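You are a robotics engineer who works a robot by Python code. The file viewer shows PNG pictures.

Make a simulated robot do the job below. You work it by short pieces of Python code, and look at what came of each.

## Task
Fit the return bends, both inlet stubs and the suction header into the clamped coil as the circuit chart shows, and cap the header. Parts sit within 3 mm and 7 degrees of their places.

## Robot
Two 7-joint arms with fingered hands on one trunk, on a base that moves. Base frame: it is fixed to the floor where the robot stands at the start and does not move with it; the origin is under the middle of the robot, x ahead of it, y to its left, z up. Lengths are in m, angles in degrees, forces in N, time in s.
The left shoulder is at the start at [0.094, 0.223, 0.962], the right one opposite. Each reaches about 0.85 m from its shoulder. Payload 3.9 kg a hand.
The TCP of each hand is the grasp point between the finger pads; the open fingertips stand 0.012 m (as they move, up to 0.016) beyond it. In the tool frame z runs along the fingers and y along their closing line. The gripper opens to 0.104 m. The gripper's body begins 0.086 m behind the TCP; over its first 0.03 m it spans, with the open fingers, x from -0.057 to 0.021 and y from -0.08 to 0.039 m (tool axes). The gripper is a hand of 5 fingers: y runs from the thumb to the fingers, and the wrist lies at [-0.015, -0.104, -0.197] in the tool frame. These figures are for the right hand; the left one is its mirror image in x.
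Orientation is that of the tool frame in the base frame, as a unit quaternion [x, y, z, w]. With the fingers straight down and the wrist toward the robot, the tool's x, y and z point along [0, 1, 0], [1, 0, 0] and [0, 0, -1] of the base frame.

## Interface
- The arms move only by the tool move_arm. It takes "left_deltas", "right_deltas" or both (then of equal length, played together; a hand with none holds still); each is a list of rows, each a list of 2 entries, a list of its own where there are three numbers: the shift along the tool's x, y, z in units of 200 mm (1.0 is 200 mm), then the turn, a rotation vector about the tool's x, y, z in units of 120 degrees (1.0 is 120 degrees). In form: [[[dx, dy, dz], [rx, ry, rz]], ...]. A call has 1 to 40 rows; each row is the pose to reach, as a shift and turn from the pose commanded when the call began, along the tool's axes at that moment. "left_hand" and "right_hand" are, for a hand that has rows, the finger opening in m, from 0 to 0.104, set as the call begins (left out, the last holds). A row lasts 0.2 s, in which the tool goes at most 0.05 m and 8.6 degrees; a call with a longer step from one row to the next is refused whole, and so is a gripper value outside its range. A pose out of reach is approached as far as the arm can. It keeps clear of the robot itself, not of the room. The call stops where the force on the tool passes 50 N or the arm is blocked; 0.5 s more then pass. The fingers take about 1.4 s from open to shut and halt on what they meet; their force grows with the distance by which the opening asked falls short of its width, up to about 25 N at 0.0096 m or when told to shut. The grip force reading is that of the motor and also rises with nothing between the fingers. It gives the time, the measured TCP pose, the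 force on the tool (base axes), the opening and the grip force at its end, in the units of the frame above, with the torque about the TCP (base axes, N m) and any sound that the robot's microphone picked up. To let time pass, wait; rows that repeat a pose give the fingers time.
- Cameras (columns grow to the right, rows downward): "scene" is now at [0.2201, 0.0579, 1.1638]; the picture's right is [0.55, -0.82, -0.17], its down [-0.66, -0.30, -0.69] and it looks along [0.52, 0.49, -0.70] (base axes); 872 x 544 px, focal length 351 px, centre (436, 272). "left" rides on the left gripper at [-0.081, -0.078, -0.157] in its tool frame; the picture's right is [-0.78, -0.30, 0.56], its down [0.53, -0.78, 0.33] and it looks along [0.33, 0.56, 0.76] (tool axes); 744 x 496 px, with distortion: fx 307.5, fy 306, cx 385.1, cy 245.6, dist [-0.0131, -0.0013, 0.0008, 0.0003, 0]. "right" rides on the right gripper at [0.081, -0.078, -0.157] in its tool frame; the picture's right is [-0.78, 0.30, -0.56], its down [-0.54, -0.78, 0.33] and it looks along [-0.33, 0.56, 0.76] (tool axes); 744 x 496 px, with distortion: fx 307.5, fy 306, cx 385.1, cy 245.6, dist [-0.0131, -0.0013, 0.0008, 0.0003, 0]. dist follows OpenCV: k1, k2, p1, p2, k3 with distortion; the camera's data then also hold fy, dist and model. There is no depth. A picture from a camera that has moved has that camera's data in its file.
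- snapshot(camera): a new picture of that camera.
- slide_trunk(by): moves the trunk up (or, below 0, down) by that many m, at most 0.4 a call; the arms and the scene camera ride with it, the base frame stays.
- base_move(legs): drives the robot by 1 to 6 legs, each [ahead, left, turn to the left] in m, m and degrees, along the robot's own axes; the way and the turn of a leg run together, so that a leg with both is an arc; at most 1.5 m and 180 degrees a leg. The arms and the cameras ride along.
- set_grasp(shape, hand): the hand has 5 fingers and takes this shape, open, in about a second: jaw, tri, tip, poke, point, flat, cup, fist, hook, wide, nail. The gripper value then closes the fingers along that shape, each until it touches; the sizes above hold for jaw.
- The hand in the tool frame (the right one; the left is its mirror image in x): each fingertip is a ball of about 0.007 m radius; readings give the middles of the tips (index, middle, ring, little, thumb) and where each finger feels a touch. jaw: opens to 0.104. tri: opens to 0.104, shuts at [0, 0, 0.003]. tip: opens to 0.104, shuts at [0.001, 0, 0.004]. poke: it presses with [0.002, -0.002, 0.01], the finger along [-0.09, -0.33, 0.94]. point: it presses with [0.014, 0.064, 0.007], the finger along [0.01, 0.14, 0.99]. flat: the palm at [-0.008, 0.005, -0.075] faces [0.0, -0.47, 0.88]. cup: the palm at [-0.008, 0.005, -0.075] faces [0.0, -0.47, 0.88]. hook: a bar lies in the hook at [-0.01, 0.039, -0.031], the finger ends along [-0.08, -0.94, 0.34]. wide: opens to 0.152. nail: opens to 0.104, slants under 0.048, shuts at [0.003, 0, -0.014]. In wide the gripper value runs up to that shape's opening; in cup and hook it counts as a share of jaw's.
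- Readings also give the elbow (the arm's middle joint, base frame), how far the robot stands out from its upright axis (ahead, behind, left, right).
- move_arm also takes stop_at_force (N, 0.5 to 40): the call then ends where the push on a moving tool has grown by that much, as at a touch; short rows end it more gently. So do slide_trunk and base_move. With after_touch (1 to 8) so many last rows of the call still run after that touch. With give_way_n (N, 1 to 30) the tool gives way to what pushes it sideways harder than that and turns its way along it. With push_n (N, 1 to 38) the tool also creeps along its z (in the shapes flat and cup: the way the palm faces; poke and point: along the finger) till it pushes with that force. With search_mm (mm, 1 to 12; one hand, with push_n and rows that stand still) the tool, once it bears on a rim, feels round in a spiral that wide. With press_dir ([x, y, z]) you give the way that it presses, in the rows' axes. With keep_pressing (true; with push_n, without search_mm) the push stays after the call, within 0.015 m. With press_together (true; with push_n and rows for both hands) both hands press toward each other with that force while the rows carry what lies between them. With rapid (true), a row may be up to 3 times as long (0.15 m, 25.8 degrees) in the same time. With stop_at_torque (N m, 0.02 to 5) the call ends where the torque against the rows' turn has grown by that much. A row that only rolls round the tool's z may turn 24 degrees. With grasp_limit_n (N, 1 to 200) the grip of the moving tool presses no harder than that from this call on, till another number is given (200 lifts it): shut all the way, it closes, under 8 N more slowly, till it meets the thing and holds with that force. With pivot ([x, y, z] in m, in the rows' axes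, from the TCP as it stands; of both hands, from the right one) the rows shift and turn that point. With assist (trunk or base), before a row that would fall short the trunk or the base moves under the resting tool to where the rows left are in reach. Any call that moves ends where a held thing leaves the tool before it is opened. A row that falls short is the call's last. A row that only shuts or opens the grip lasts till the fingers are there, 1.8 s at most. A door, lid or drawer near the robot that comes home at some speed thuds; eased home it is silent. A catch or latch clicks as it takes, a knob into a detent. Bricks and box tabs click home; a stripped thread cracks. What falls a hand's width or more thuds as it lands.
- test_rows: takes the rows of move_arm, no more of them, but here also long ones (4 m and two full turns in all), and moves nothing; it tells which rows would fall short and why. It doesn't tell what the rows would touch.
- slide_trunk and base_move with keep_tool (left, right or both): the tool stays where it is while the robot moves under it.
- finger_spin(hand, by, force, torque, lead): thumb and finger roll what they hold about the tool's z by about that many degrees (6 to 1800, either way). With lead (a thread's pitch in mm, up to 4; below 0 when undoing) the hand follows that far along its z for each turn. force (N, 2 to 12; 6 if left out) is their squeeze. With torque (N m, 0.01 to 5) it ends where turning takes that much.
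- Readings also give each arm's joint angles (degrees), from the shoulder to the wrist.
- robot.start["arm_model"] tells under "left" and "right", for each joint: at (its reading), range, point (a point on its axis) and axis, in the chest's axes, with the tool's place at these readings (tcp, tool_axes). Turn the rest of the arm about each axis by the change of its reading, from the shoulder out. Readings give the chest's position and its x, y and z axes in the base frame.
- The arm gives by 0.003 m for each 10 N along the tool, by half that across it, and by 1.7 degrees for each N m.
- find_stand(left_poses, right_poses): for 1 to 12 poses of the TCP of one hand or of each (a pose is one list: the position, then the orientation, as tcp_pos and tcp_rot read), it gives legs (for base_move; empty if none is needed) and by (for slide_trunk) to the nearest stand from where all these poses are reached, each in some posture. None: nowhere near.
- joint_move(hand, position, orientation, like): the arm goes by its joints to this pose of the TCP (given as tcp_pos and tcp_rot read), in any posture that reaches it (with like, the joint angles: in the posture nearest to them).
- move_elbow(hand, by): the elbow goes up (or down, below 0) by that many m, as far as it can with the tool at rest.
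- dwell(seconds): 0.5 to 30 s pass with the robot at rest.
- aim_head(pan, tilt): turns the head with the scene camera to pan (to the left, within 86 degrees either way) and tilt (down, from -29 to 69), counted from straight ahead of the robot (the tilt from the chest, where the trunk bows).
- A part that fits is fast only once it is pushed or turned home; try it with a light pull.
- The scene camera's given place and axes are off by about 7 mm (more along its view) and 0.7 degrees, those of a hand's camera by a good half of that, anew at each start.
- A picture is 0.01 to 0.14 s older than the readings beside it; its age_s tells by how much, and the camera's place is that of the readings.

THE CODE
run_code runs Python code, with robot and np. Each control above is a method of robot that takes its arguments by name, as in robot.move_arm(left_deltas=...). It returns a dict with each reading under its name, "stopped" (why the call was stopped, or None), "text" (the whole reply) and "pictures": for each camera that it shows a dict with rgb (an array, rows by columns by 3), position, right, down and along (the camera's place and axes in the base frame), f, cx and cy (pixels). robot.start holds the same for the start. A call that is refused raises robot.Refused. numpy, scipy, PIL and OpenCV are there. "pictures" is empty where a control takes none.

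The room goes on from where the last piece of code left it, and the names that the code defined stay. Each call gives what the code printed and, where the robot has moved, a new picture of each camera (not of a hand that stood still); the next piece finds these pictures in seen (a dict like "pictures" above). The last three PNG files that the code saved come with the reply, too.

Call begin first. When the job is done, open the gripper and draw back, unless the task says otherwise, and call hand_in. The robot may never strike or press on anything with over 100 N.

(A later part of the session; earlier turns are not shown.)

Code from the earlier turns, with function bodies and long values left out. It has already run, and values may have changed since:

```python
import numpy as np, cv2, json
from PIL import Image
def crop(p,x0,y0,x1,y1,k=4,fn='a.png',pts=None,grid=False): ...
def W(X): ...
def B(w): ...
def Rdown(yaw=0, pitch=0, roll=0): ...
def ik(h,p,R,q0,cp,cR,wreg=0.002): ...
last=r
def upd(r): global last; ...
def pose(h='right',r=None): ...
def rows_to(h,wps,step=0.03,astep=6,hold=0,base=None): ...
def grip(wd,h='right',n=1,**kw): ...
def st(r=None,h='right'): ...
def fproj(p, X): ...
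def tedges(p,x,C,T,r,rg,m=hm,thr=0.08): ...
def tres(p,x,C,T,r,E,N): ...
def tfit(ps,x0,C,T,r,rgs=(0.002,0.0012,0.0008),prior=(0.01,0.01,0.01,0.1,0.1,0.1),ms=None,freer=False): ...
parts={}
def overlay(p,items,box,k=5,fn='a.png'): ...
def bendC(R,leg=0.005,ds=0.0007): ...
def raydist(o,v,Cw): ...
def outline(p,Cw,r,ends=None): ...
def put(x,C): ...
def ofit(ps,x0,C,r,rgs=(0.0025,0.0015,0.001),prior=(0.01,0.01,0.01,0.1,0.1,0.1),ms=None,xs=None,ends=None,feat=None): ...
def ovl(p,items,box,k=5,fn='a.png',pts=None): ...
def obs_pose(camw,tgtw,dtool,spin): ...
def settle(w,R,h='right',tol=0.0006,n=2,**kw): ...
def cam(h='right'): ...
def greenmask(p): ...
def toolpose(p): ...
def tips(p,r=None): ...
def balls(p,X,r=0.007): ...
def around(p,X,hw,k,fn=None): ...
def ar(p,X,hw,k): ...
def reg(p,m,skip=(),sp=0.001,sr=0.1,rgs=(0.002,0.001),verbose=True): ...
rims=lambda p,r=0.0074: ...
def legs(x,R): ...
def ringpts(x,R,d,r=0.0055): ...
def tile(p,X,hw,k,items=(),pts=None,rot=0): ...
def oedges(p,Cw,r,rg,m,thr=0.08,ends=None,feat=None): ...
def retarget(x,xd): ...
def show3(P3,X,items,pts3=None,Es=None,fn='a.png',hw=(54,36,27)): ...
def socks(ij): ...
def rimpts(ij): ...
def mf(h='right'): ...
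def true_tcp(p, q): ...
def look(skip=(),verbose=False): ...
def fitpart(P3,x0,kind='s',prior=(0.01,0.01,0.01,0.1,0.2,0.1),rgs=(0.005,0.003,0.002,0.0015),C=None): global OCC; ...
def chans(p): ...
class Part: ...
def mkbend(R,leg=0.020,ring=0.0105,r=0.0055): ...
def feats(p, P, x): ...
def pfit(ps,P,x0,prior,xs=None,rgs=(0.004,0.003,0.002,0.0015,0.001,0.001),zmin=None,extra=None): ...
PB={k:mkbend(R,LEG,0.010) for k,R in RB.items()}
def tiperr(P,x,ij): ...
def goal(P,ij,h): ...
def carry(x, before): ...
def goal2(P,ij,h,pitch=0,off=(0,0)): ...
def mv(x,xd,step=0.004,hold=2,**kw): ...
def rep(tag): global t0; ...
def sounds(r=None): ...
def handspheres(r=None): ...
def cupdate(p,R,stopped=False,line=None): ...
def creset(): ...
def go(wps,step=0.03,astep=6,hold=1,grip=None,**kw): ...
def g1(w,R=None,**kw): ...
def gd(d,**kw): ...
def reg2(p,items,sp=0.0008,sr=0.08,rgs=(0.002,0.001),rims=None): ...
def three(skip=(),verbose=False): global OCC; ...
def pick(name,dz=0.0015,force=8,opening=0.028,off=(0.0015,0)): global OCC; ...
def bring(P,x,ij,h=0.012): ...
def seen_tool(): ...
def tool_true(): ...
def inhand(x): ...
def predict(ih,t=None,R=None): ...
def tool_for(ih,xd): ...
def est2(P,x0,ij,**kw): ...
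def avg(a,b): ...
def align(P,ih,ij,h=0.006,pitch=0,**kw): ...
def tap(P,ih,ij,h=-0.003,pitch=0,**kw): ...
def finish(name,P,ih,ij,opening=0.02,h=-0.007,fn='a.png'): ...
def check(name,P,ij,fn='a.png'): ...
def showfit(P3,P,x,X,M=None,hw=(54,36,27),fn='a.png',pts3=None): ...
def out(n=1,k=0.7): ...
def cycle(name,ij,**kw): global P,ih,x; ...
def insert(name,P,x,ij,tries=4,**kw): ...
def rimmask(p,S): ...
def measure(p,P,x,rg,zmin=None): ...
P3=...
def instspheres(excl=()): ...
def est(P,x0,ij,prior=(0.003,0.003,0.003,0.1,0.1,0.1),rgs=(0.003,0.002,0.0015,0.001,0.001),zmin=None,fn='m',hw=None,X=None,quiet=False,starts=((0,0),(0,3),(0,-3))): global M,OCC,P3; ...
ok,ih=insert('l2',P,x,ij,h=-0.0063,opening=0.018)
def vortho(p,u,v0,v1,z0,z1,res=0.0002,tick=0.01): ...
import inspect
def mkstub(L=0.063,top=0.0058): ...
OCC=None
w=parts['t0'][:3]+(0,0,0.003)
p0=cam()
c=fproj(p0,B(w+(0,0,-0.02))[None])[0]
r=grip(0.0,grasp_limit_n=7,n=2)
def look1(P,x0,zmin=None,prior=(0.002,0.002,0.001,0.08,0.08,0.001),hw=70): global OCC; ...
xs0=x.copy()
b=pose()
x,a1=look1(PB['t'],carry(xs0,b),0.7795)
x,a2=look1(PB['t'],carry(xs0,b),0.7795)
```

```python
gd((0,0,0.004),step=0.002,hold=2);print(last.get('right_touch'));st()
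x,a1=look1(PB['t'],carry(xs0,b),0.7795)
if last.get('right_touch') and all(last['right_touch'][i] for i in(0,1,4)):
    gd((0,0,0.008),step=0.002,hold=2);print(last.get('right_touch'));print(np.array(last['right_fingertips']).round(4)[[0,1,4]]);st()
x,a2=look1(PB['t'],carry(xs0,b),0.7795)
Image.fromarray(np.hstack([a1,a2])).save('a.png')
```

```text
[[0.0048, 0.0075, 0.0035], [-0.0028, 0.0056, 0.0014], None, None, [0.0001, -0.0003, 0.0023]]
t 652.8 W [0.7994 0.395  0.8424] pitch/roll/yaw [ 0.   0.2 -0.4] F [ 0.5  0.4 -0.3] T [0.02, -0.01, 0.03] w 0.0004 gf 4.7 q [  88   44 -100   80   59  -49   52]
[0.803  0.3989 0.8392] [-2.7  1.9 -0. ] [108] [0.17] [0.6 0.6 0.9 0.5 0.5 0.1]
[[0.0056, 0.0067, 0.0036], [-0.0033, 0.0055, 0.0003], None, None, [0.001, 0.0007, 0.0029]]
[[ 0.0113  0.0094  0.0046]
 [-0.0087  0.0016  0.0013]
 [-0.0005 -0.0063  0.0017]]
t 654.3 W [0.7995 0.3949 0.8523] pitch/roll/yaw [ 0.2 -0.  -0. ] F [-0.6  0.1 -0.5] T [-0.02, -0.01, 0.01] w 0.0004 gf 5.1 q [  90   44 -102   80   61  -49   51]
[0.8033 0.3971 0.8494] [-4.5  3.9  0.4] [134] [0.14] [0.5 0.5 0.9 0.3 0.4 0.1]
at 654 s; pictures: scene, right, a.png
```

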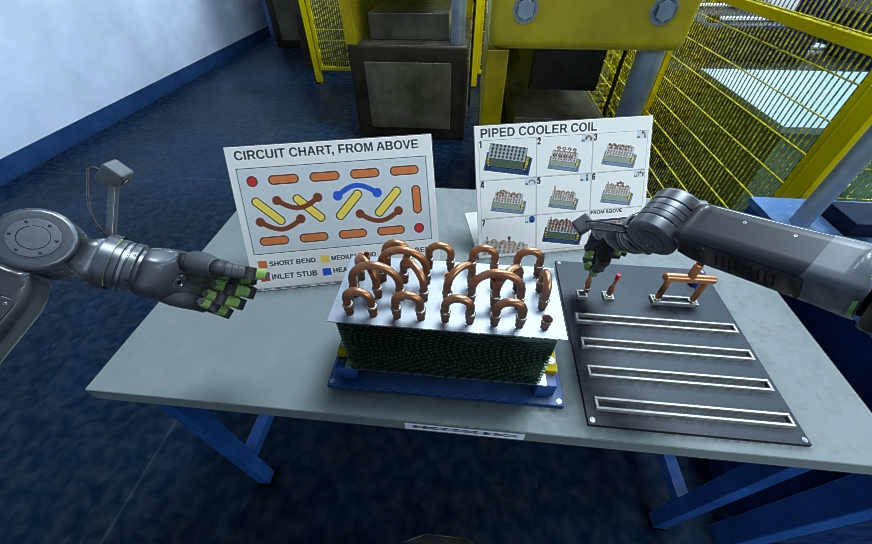

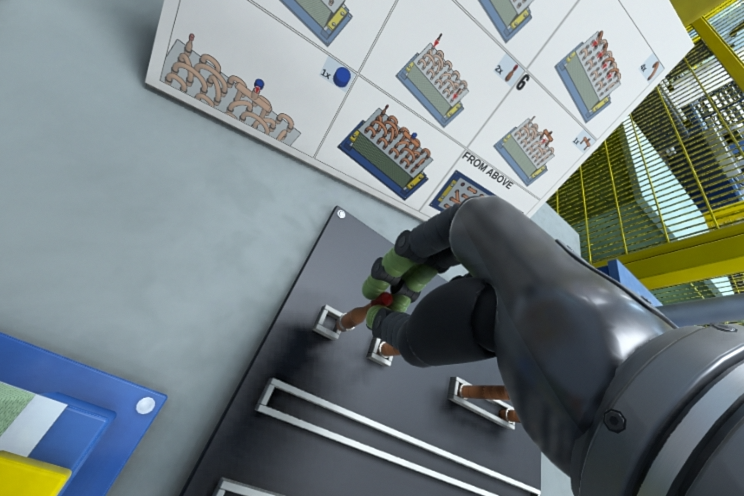

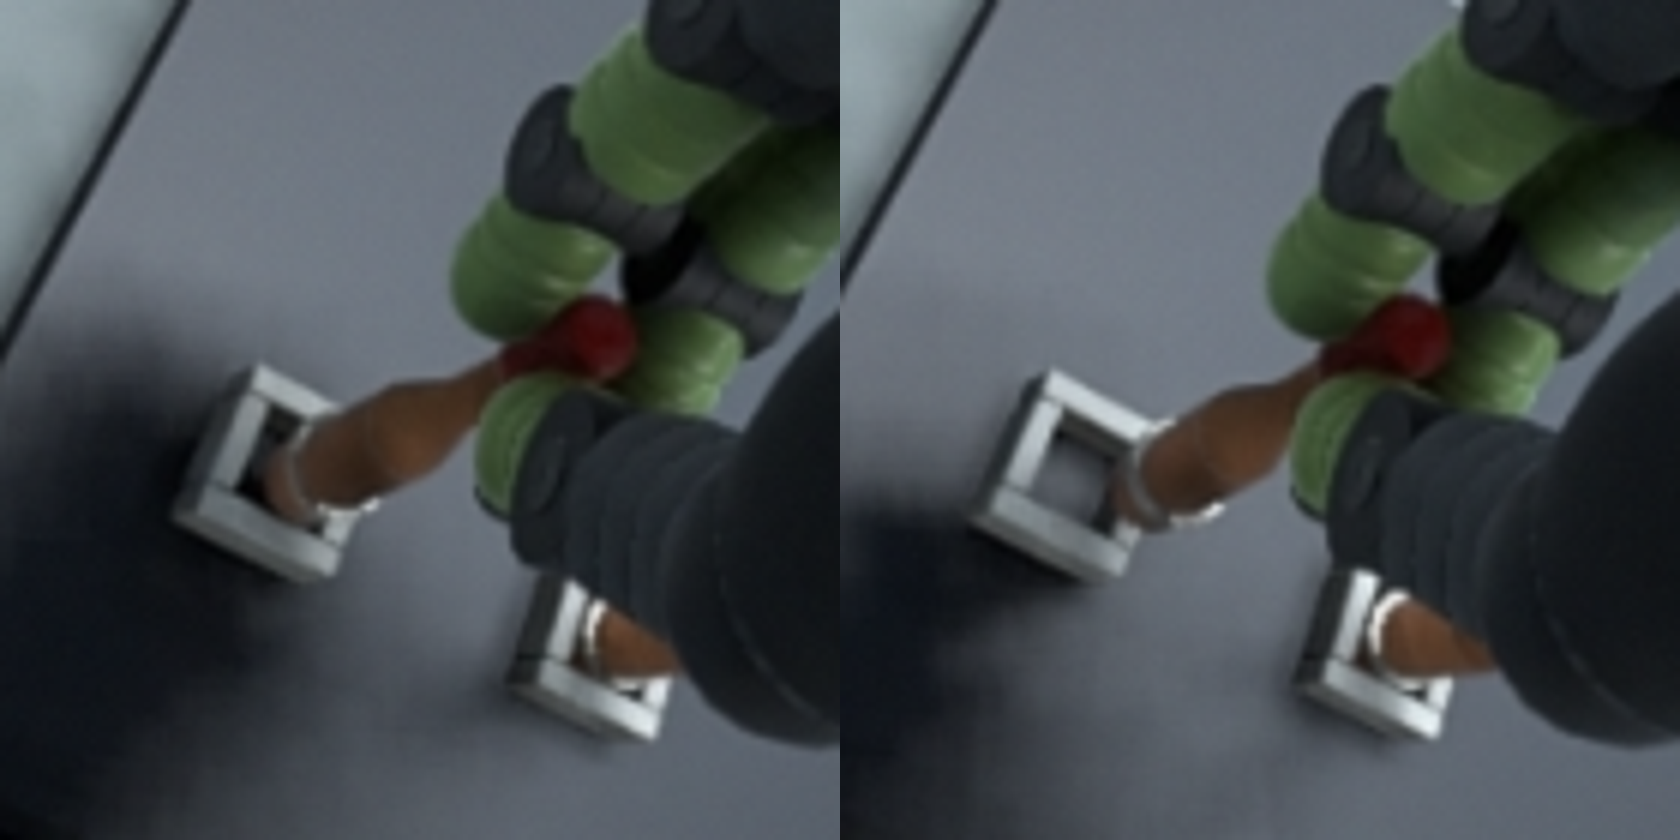

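```python
upd(robot.dwell(seconds=4));x,a1=look1(PB['t'],x,None);print(last.get('right_touch'))
b=pose();xs0=x.copy()
gd((0,0,0.012),step=0.004,hold=2)
x,a2=look1(PB['t'],carry(xs0,b),None);print(last.get('right_touch'));st()
Image.fromarray(np.hstack([a1,a2])).save('a.png')
```

```text
[0.8033 0.3969 0.8495] [-4.3  4.1  0.4] [133] [0.15] [0.5 0.5 0.9 0.3 0.4 0.1]
[[0.0049, 0.0067, 0.0042], [-0.0029, 0.0042, 0.0011], None, None, [-0.0007, 0.0, 0.0036]]
[0.8025 0.3971 0.8613] [-4.9  3.9  0.4] [141] [0.16] [0.5 0.5 0.9 0.3 0.4 0.1]
[[0.0048, 0.0065, 0.0039], [-0.0021, 0.0052, 0.0006], None, None, [0.0008, 0.0001, 0.0022]]
t 659.3 W [0.8    0.3951 0.8639] pitch/roll/yaw [-0.1 -0.1  0.1] F [ 0.   0.1 -0.4] T [0.02, 0.0, -0.01] w 0.0004 gf 5.1 q [  91   44 -101   81   62  -50   51]
at 659 s; pictures: scene, right, a.png
```

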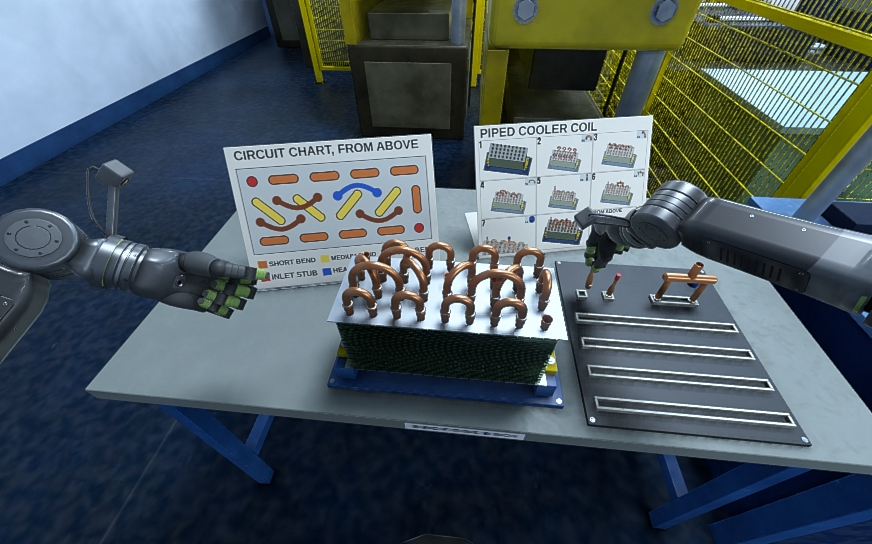

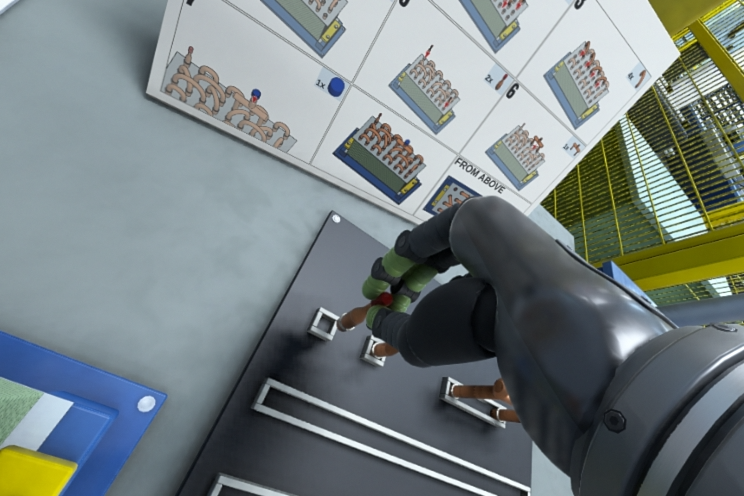

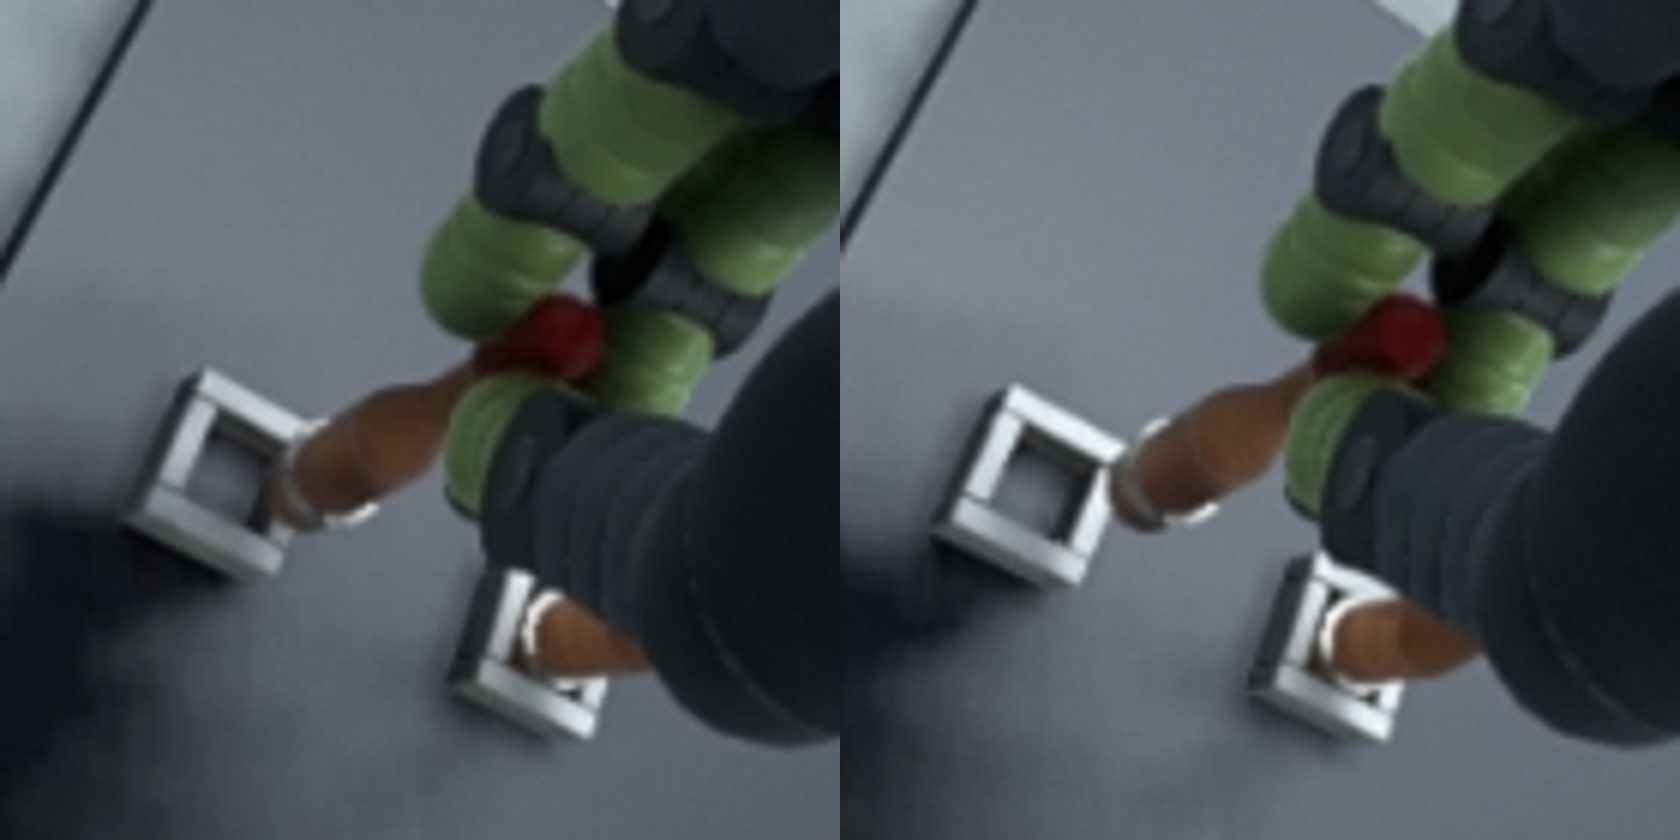

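```python
P=PB['t'];ij=[(0,0)];x[5]=0
xd=goal2(P,ij,0.025);w,R=retarget(x,xd);print(w)
ZSAFE=1.115
wps=[(np.array([0.78,0.385,0.93]),Rdown(0)),(np.array([0.70,0.39,1.04]),Rdown(0)),(np.array([0.66,0.42,ZSAFE]),Rdown(0)),(np.r_[w[:2],ZSAFE],R),(w,R)]
print(robot.test_rows(right_deltas=rows_to('right',wps,0.03,6,0))['text'][:600])
```

```text
[0.679  0.8141 1.0518]
every row is in reach
right fingertips at the last pose, as now bent (base frame): [[0.564, 0.915, 1.049], [0.56, 0.895, 1.049], [0.551, 0.872, 1.113], [0.552, 0.861, 1.117], [0.551, 0.902, 1.049]]
at 659 s; pictures: scene
```

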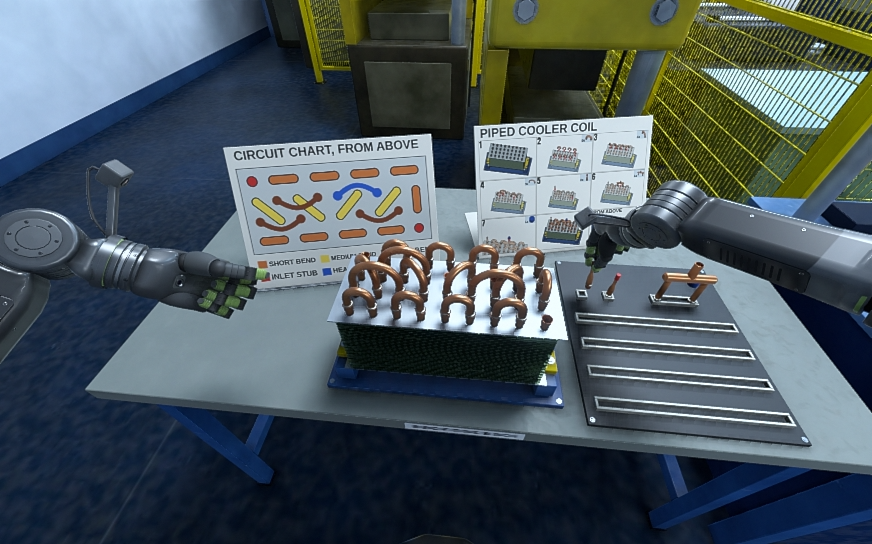

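```python
b=pose();xs0=x.copy()
go(wps[:3],step=0.02,astep=5,hold=0);print(last.get('right_touch'));st()
go(wps[3:4],step=0.02,astep=5,hold=1);st()
g1(w,R,step=0.01,hold=2);st()
HWZ=((90,55,50),0.028)
x=est2(P,carry(xs0,b),ij,prior=(0.003,0.003,0.003,0.08,0.08,0.001));out(1,1.0)
```

```text
[[0.0049, 0.0064, 0.0033], [-0.0027, 0.0039, 0.0013], None, None, [0.0005, 0.0004, 0.0029]]
t 663.2 W [0.6625 0.4201 1.1126] pitch/roll/yaw [-0.1  0.1 -0. ] F [-0.1  0.1  0. ] T [-0.03, 0.01, 0.0] w 0.0003 gf 4.4 q [118  56 -90 109  80 -83  54]
t 667.8 W [0.6791 0.8136 1.1158] pitch/roll/yaw [ 3.7  4.6 -0. ] F [ 0.1  0.6 -0.3] T [-0.01, 0.06, -0.02] w 0.0003 gf 5.0 q [117  -6 -90  73  74 -83  83]
t 669.6 W [0.6788 0.8145 1.0513] pitch/roll/yaw [ 3.7  4.6 -0. ] F [-0.9  0.7 -0.2] T [0.01, -0.03, 0.03] w 0.0003 gf 5.1 q [112  -5 -94  78  68 -81  89]
ang [-1.3 -0.9 -0.1] tips [[2.3, -1.9, 25.3]] inhand [1.3 4.1 1.8] F [ 0.4  0.3 -0.5] w 0.0003 [100, 136, 90] spread 5.0
at 670 s; pictures: scene, right, a.png
```

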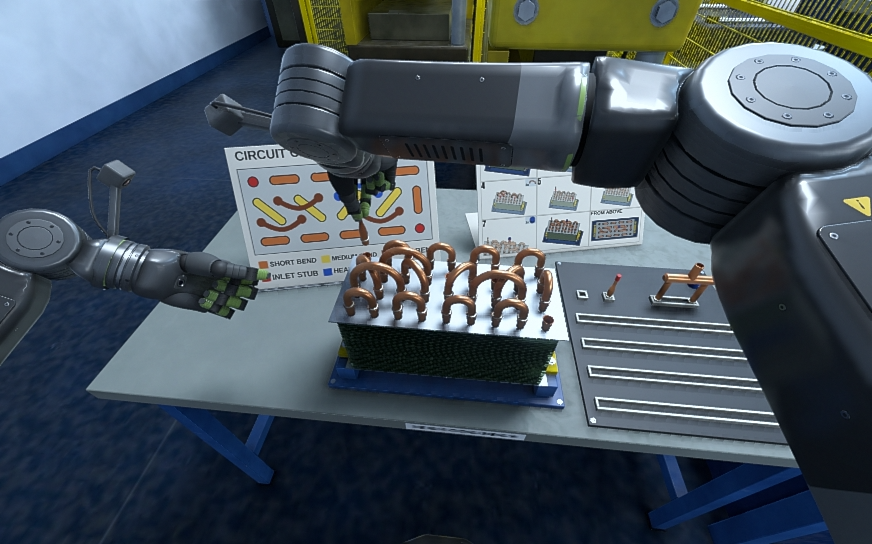

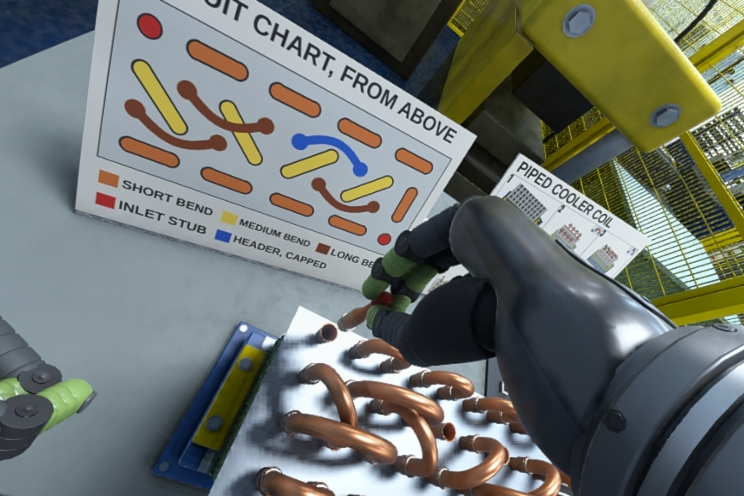

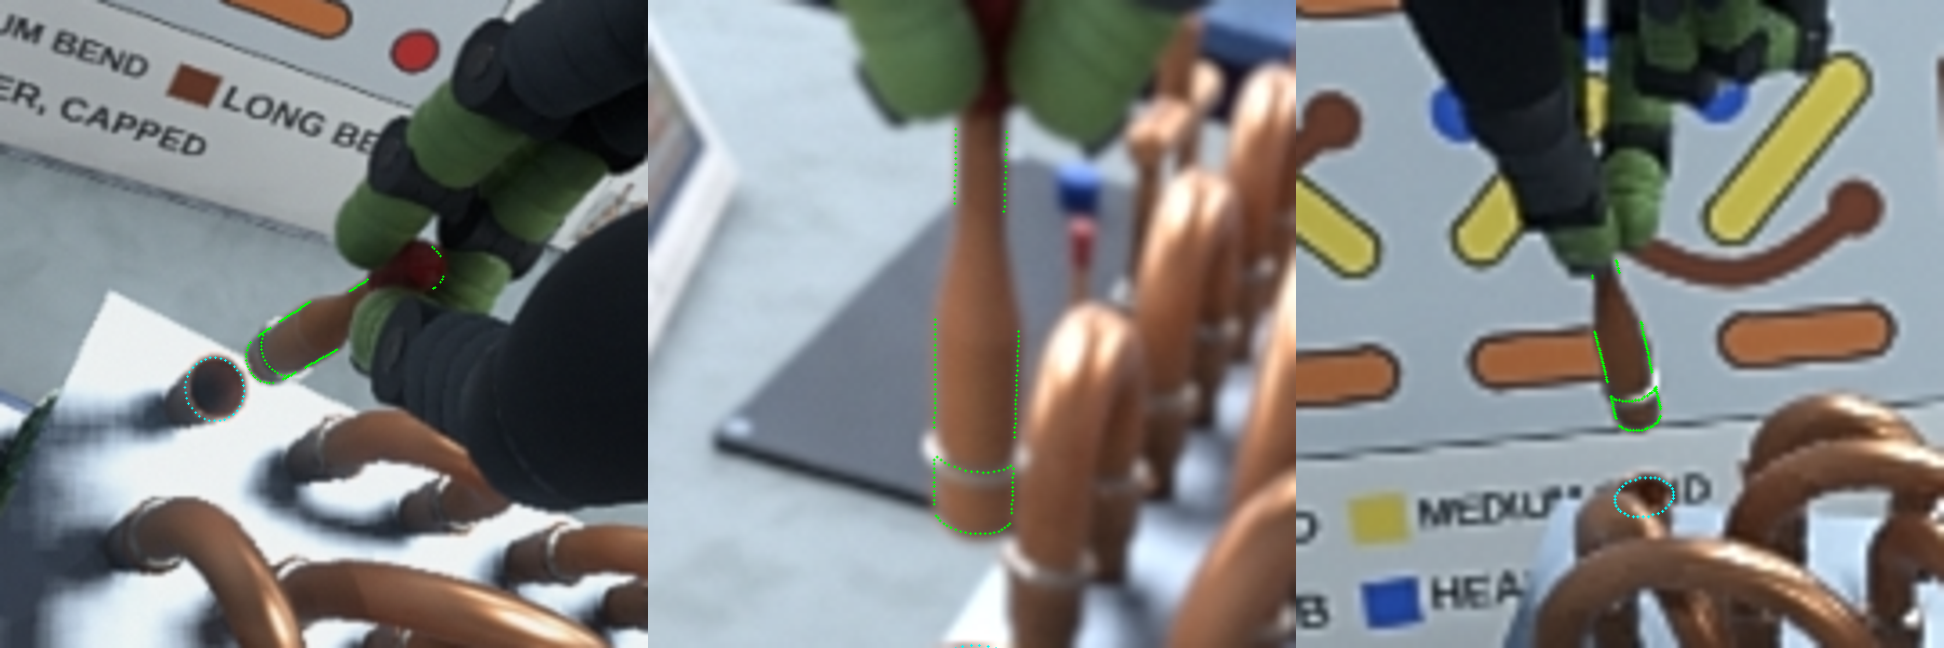

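```python
am=robot.start['arm_model']['right']
print([j['range'] for j in (am['joints'] if isinstance(am,dict) and 'joints' in am else am)] if True else am)
ih=inhand(x)
for yaw in(0,10,20,-10):
    xd=goal2(P,ij,-0.008);xd[5]=np.radians(yaw);w_,R_=tool_for(ih,xd)
    print(yaw,robot.test_rows(right_deltas=rows_to('right',[(w_,R_)],0.01,3,0))['text'][:200].split('\n')[0])
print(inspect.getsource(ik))
```

```text
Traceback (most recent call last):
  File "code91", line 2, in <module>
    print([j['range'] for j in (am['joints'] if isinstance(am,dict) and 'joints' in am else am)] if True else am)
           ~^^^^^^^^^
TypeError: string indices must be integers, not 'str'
at 670 s; pictures: none, as the robot has not moved
```

```python
print({k:(v if k!='point' and k!='axis' else '') for k,v in am.items()})
ih=inhand(x)
for yaw in(0,10,20,-10):
    xd=goal2(P,ij,-0.008);xd[5]=np.radians(yaw);w_,R_=tool_for(ih,xd)
    print(yaw,robot.test_rows(right_deltas=rows_to('right',[(w_,R_)],0.01,3,0))['text'][:200].split('\n')[0])
```

```text
{'at': [155.68, 2.17, -68.39, 66.66, -87.57, 114.59, -112.74], 'range': [[-66.0, 170.0], [-23.0, 147.0], [-147.0, 147.0], [2.0, 144.0], [-164.0, 164.0], [-115.0, 115.0], [-172.0, 172.0]], 'point': '', 'axis': '', 'slides': [False, False, False, False, False, False, False], 'tcp': [0.2951, 0.0415, 0.3203], 'tool_axes': [[-0.0015, 1.0, 0.0028], [0.9554, 0.0006, 0.2953], [0.2953, 0.0031, -0.9554]]}
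0 every row is in reach
10 every row is in reach
20 every row is in reach
-10 every row is in reach
at 670 s; pictures: scene
```

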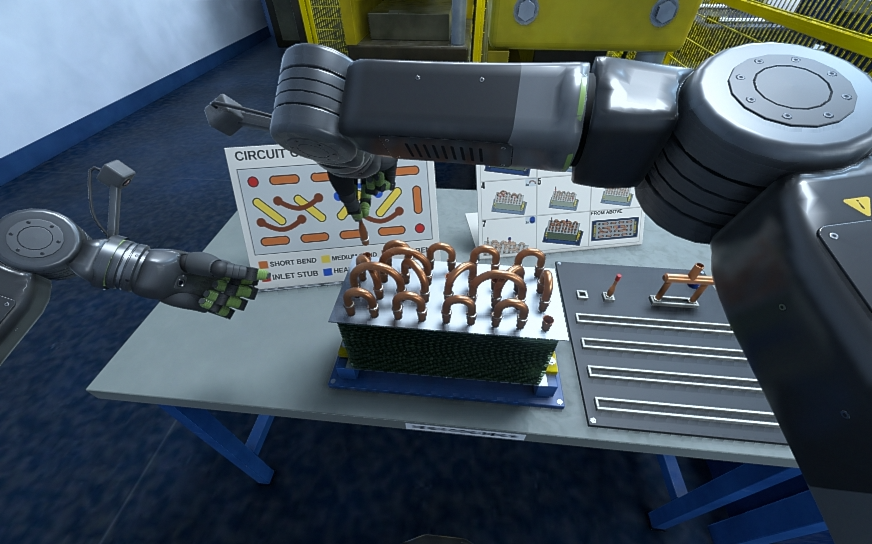

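```python
PR=(0.003,0.003,0.003,0.08,0.08,0.001);HWZ=((70,60,45),0.018)
x,ih,d=align(P,ih,ij,h=0.012,prior=PR);print(d)
x,ih,d=align(P,ih,ij,h=0.005,prior=PR);print(d);out(2,1.0)
print([ (p['cam'],(p.get('regd',np.zeros(3))*1000).round(1)) for p in P3])
```

```text
ang [0.2 0.8 0.1] tips [[-1.4, 1.2, 12.4]] inhand [1.7 4.  0. ] F [ 0.2 -0.4 -0.2] w 0.0003 [107, 120, 90] spread 1.4
0.0012360133218220141
ang [0.2 0.2 0.1] tips [[-0.9, 0.7, 4.9]] inhand [1.4 5.2 0.5] F [ 0.1 -0.3 -0.4] w 0.0003 [89, 106, 81] spread 0.0
0.0010127379282311283
[('right', array([ 1.4, -0.4,  0.6])), ('left', array([ 0.6, -0.2,  0. ])), ('scene', array([ 0.6,  0.1, -1.1]))]
at 672 s; pictures: scene, right, a.png
```

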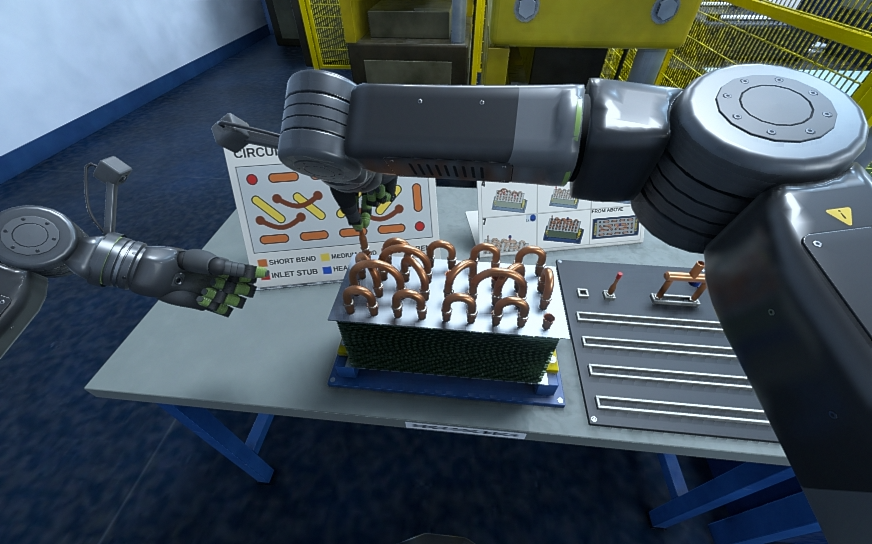

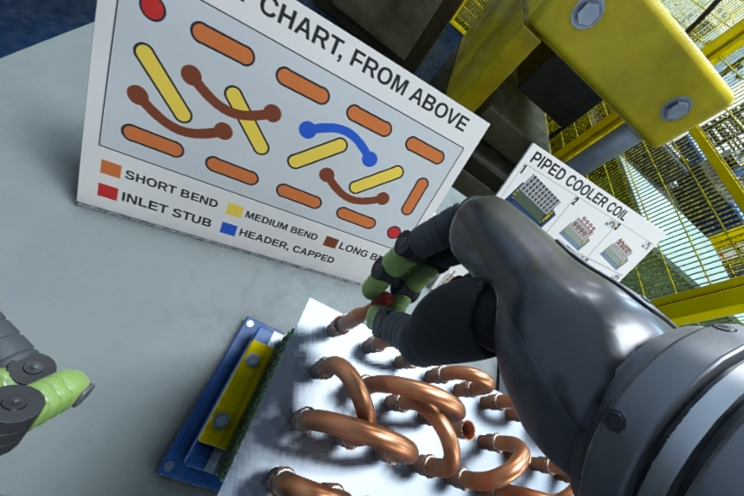

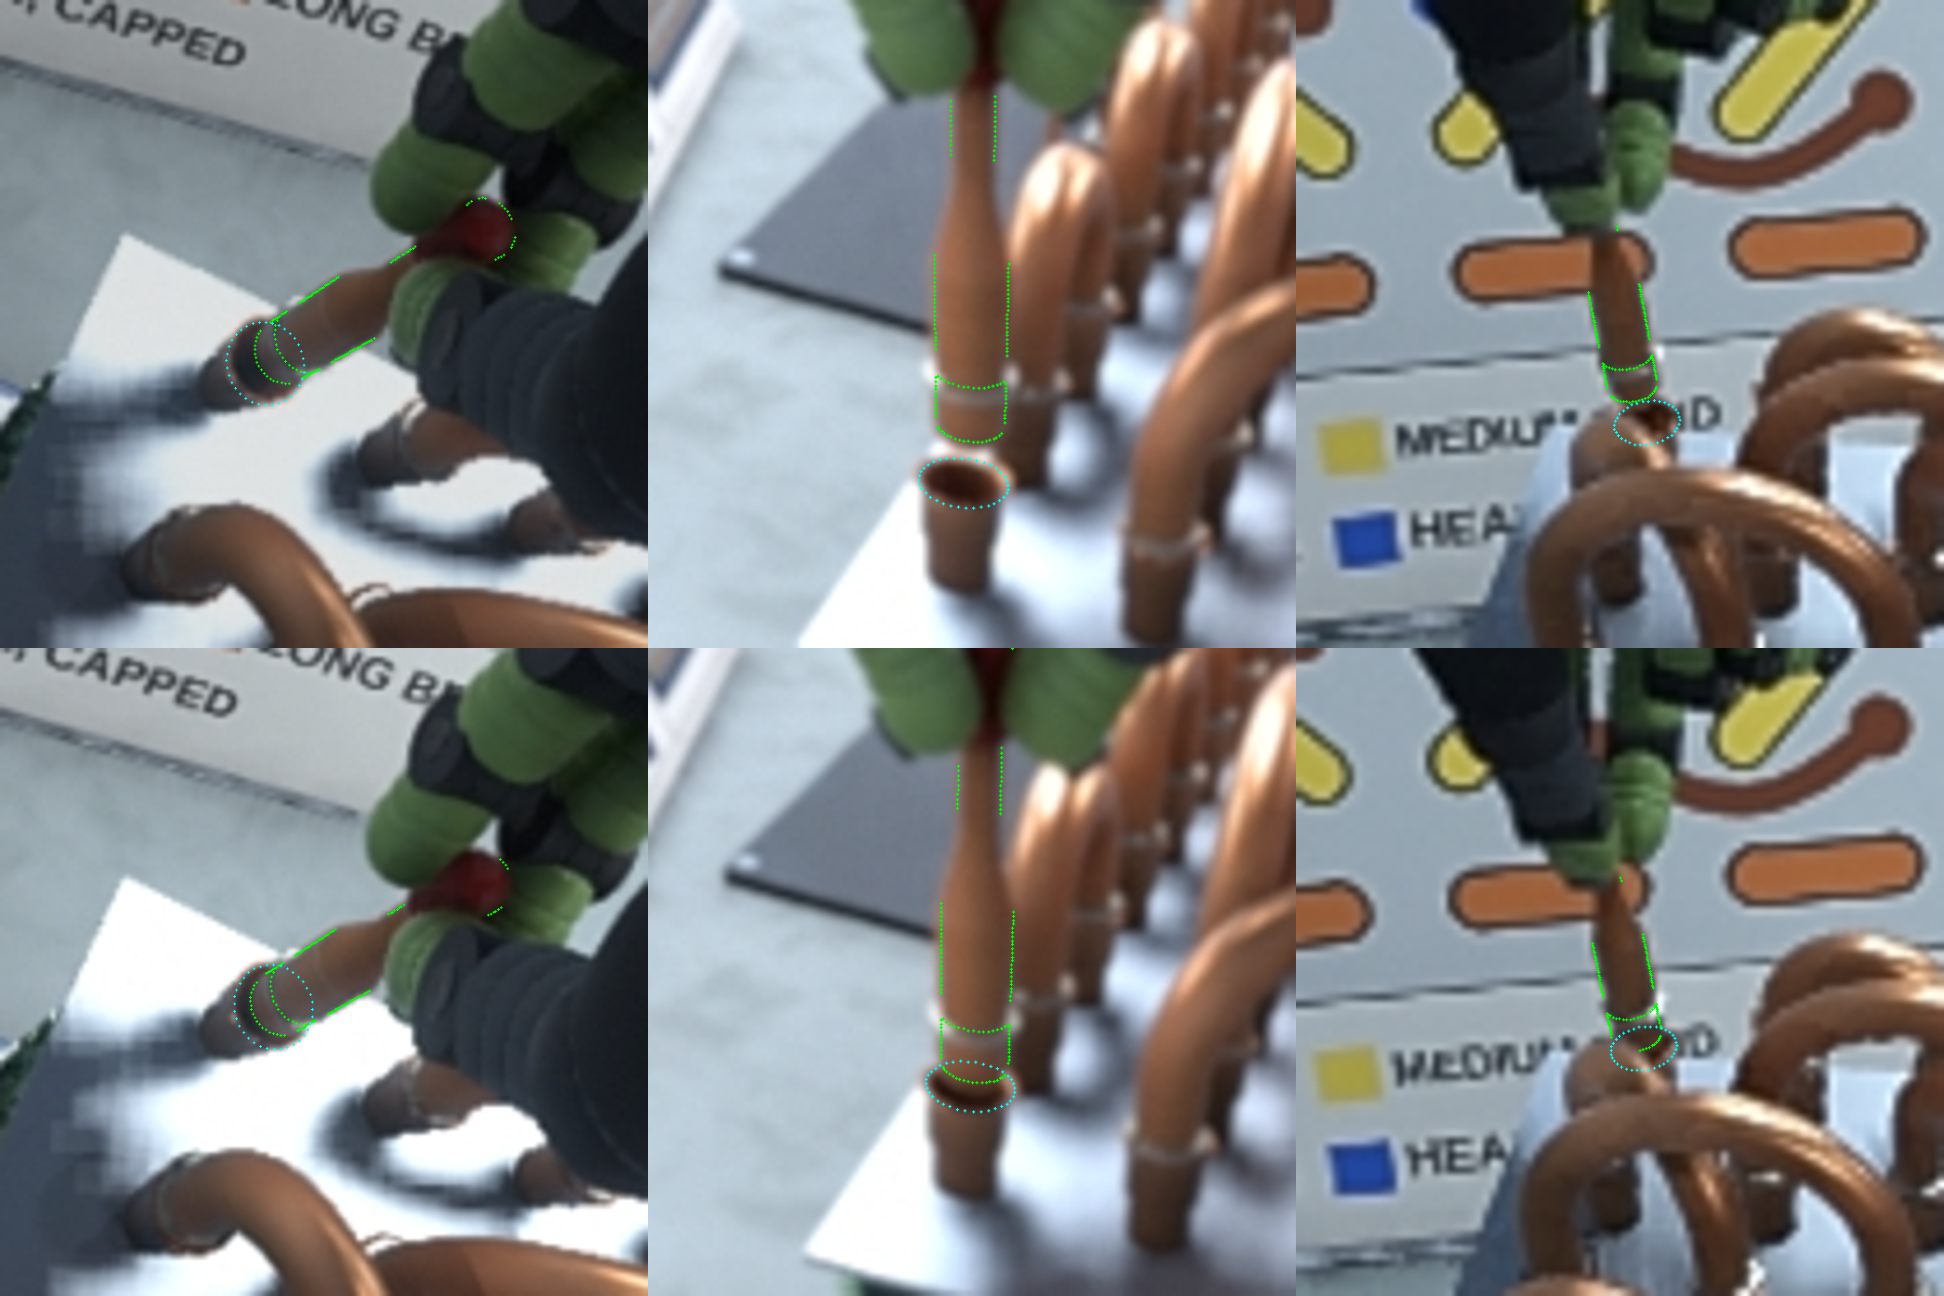

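```python
x,te,push=tap(P,ih,ij,h=-0.0025,prior=PR);out(1,1.0);print(last.get('right_touch'))
```

```text
ang [-0.3 -0.5  0.1] tips [[-0.5, 0.6, -2.7]] inhand [ 1.6  4.2 -0.3] F [ 0.8  0.2 -0.2] w 0.0003 [86, 95, 61] spread 0.0
   pushed in hand [[-0.2, 0.6, 1.1]]
[[0.0051, 0.0064, 0.0027], [-0.0032, 0.0039, 0.001], None, None, [0.0, 0.0004, 0.0025]]
at 673 s; pictures: scene, right, a.png
```

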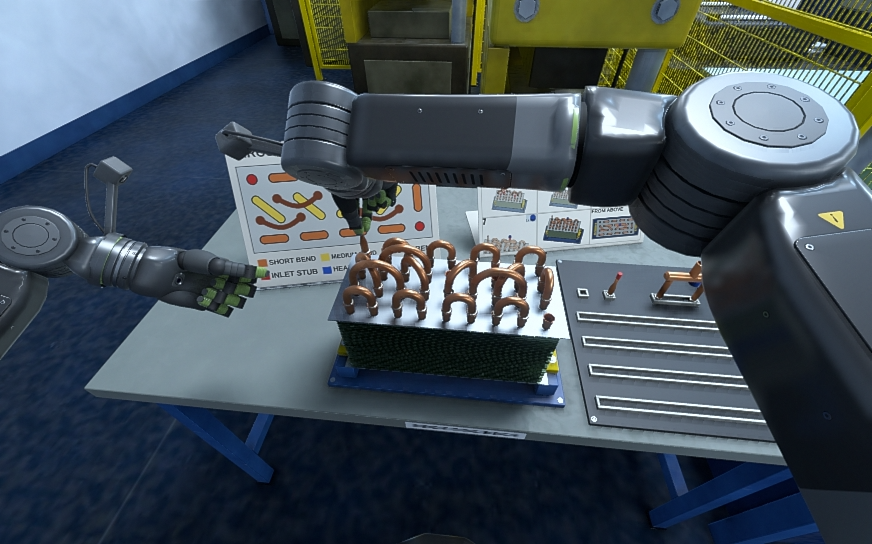

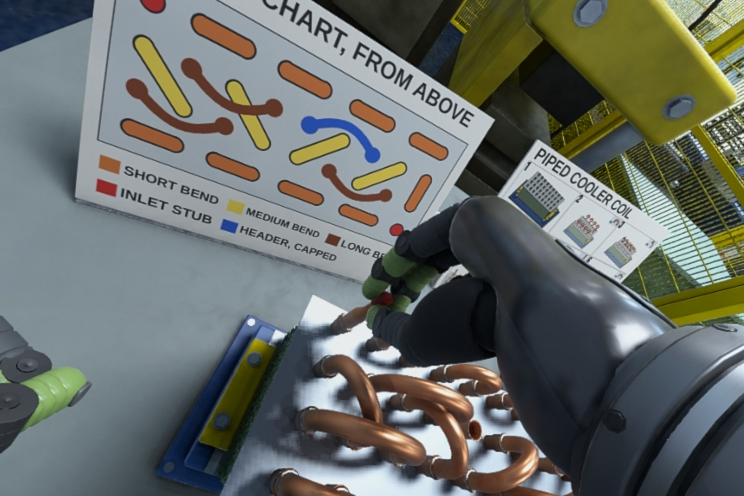

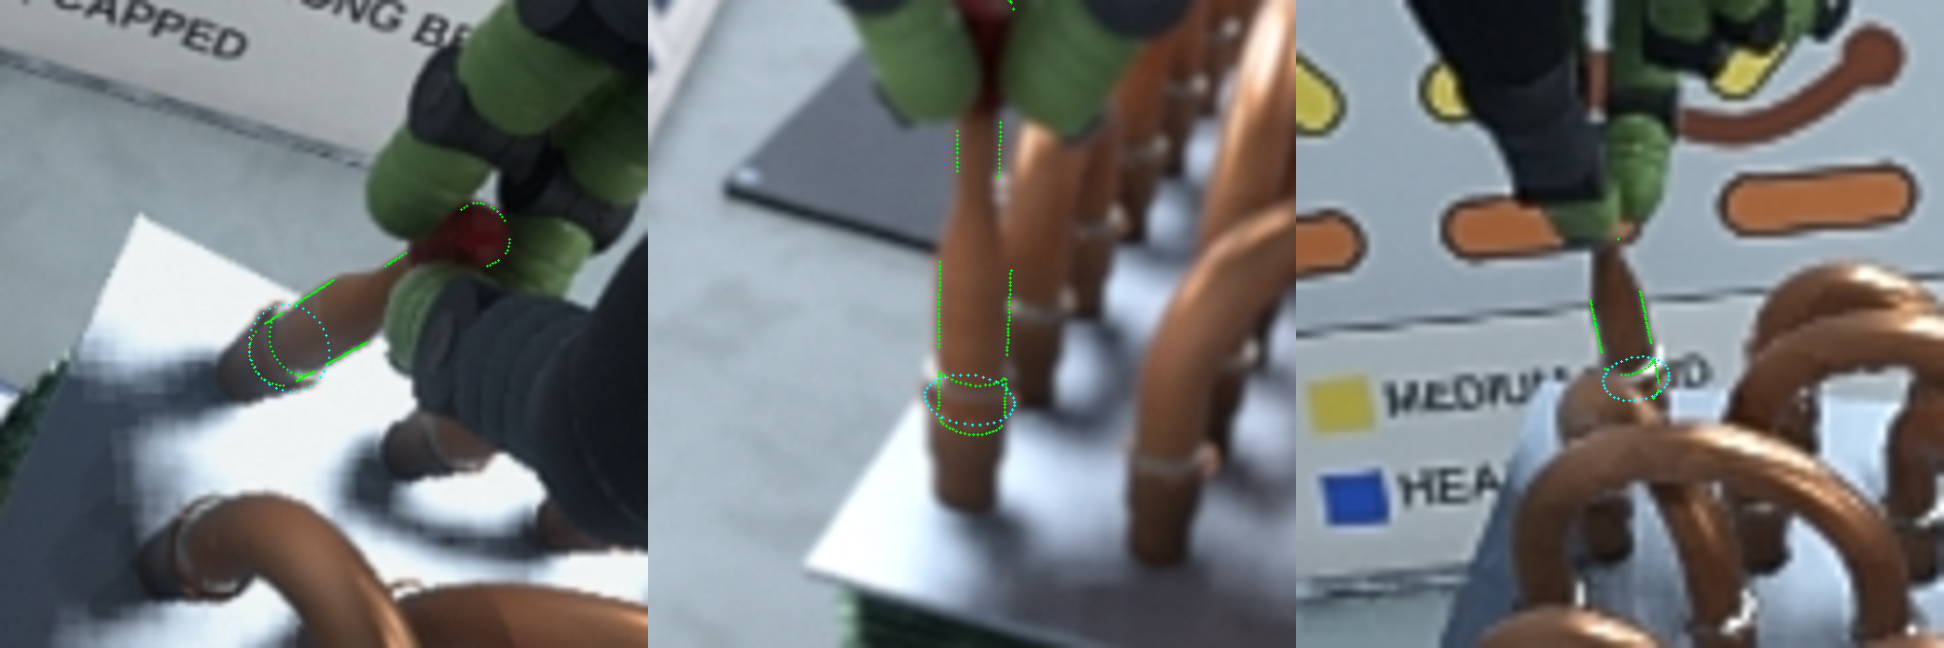

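```python
x,te,push=tap(P,ih,ij,h=-0.0065,prior=PR);st()
x,te,push=tap(P,ih,ij,h=-0.009,prior=PR);st();out(2,1.0);print(last.get('right_touch'))
```

```text
ang [-1.  -1.   0.1] tips [[-0.6, 0.6, -6.1]] inhand [0.5 4.9 0.3] F [ 0.1 -0.1  0.5] w 0.0003 [59, 96, 56] spread 0.2
   pushed in hand [[0.4, -0.2, 1.5]]
t 674.0 W [0.675  0.8176 1.0183] pitch/roll/yaw [3.8 5.3 0. ] F [ 0.1 -0.1  0.5] T [0.0, -0.05, 0.02] w 0.0003 gf 4.5 q [108  -5 -95  80  64 -80  92]
  STOPPED: stopped in row 2 (right hand): the force on the tool changed by as much as was asked; the commanded pose now lies on the row's line, as far along as t
ang [-0.7  0.5  0.1] tips [[-0.5, 0.6, -4.6]] inhand [ 0.3  5.7 -1.3] F [-0.6 -0.5  0.6] w 0.0002 [61, 101, 59] spread 0.0
   pushed in hand [[0.3, -0.9, 3.2]]
t 675.0 W [0.6761 0.8175 1.0183] pitch/roll/yaw [3.8 5.3 0. ] F [-0.6 -0.5  0.6] T [0.01, 0.03, -0.04] w 0.0002 gf 6.0 q [108  -5 -94  80  64 -81  92]
[[0.0043, 0.0059, 0.0029], [-0.0044, 0.0055, 0.0], None, None, [-0.0011, 0.0012, 0.0026]]
at 675 s; pictures: scene, right, a.png
```

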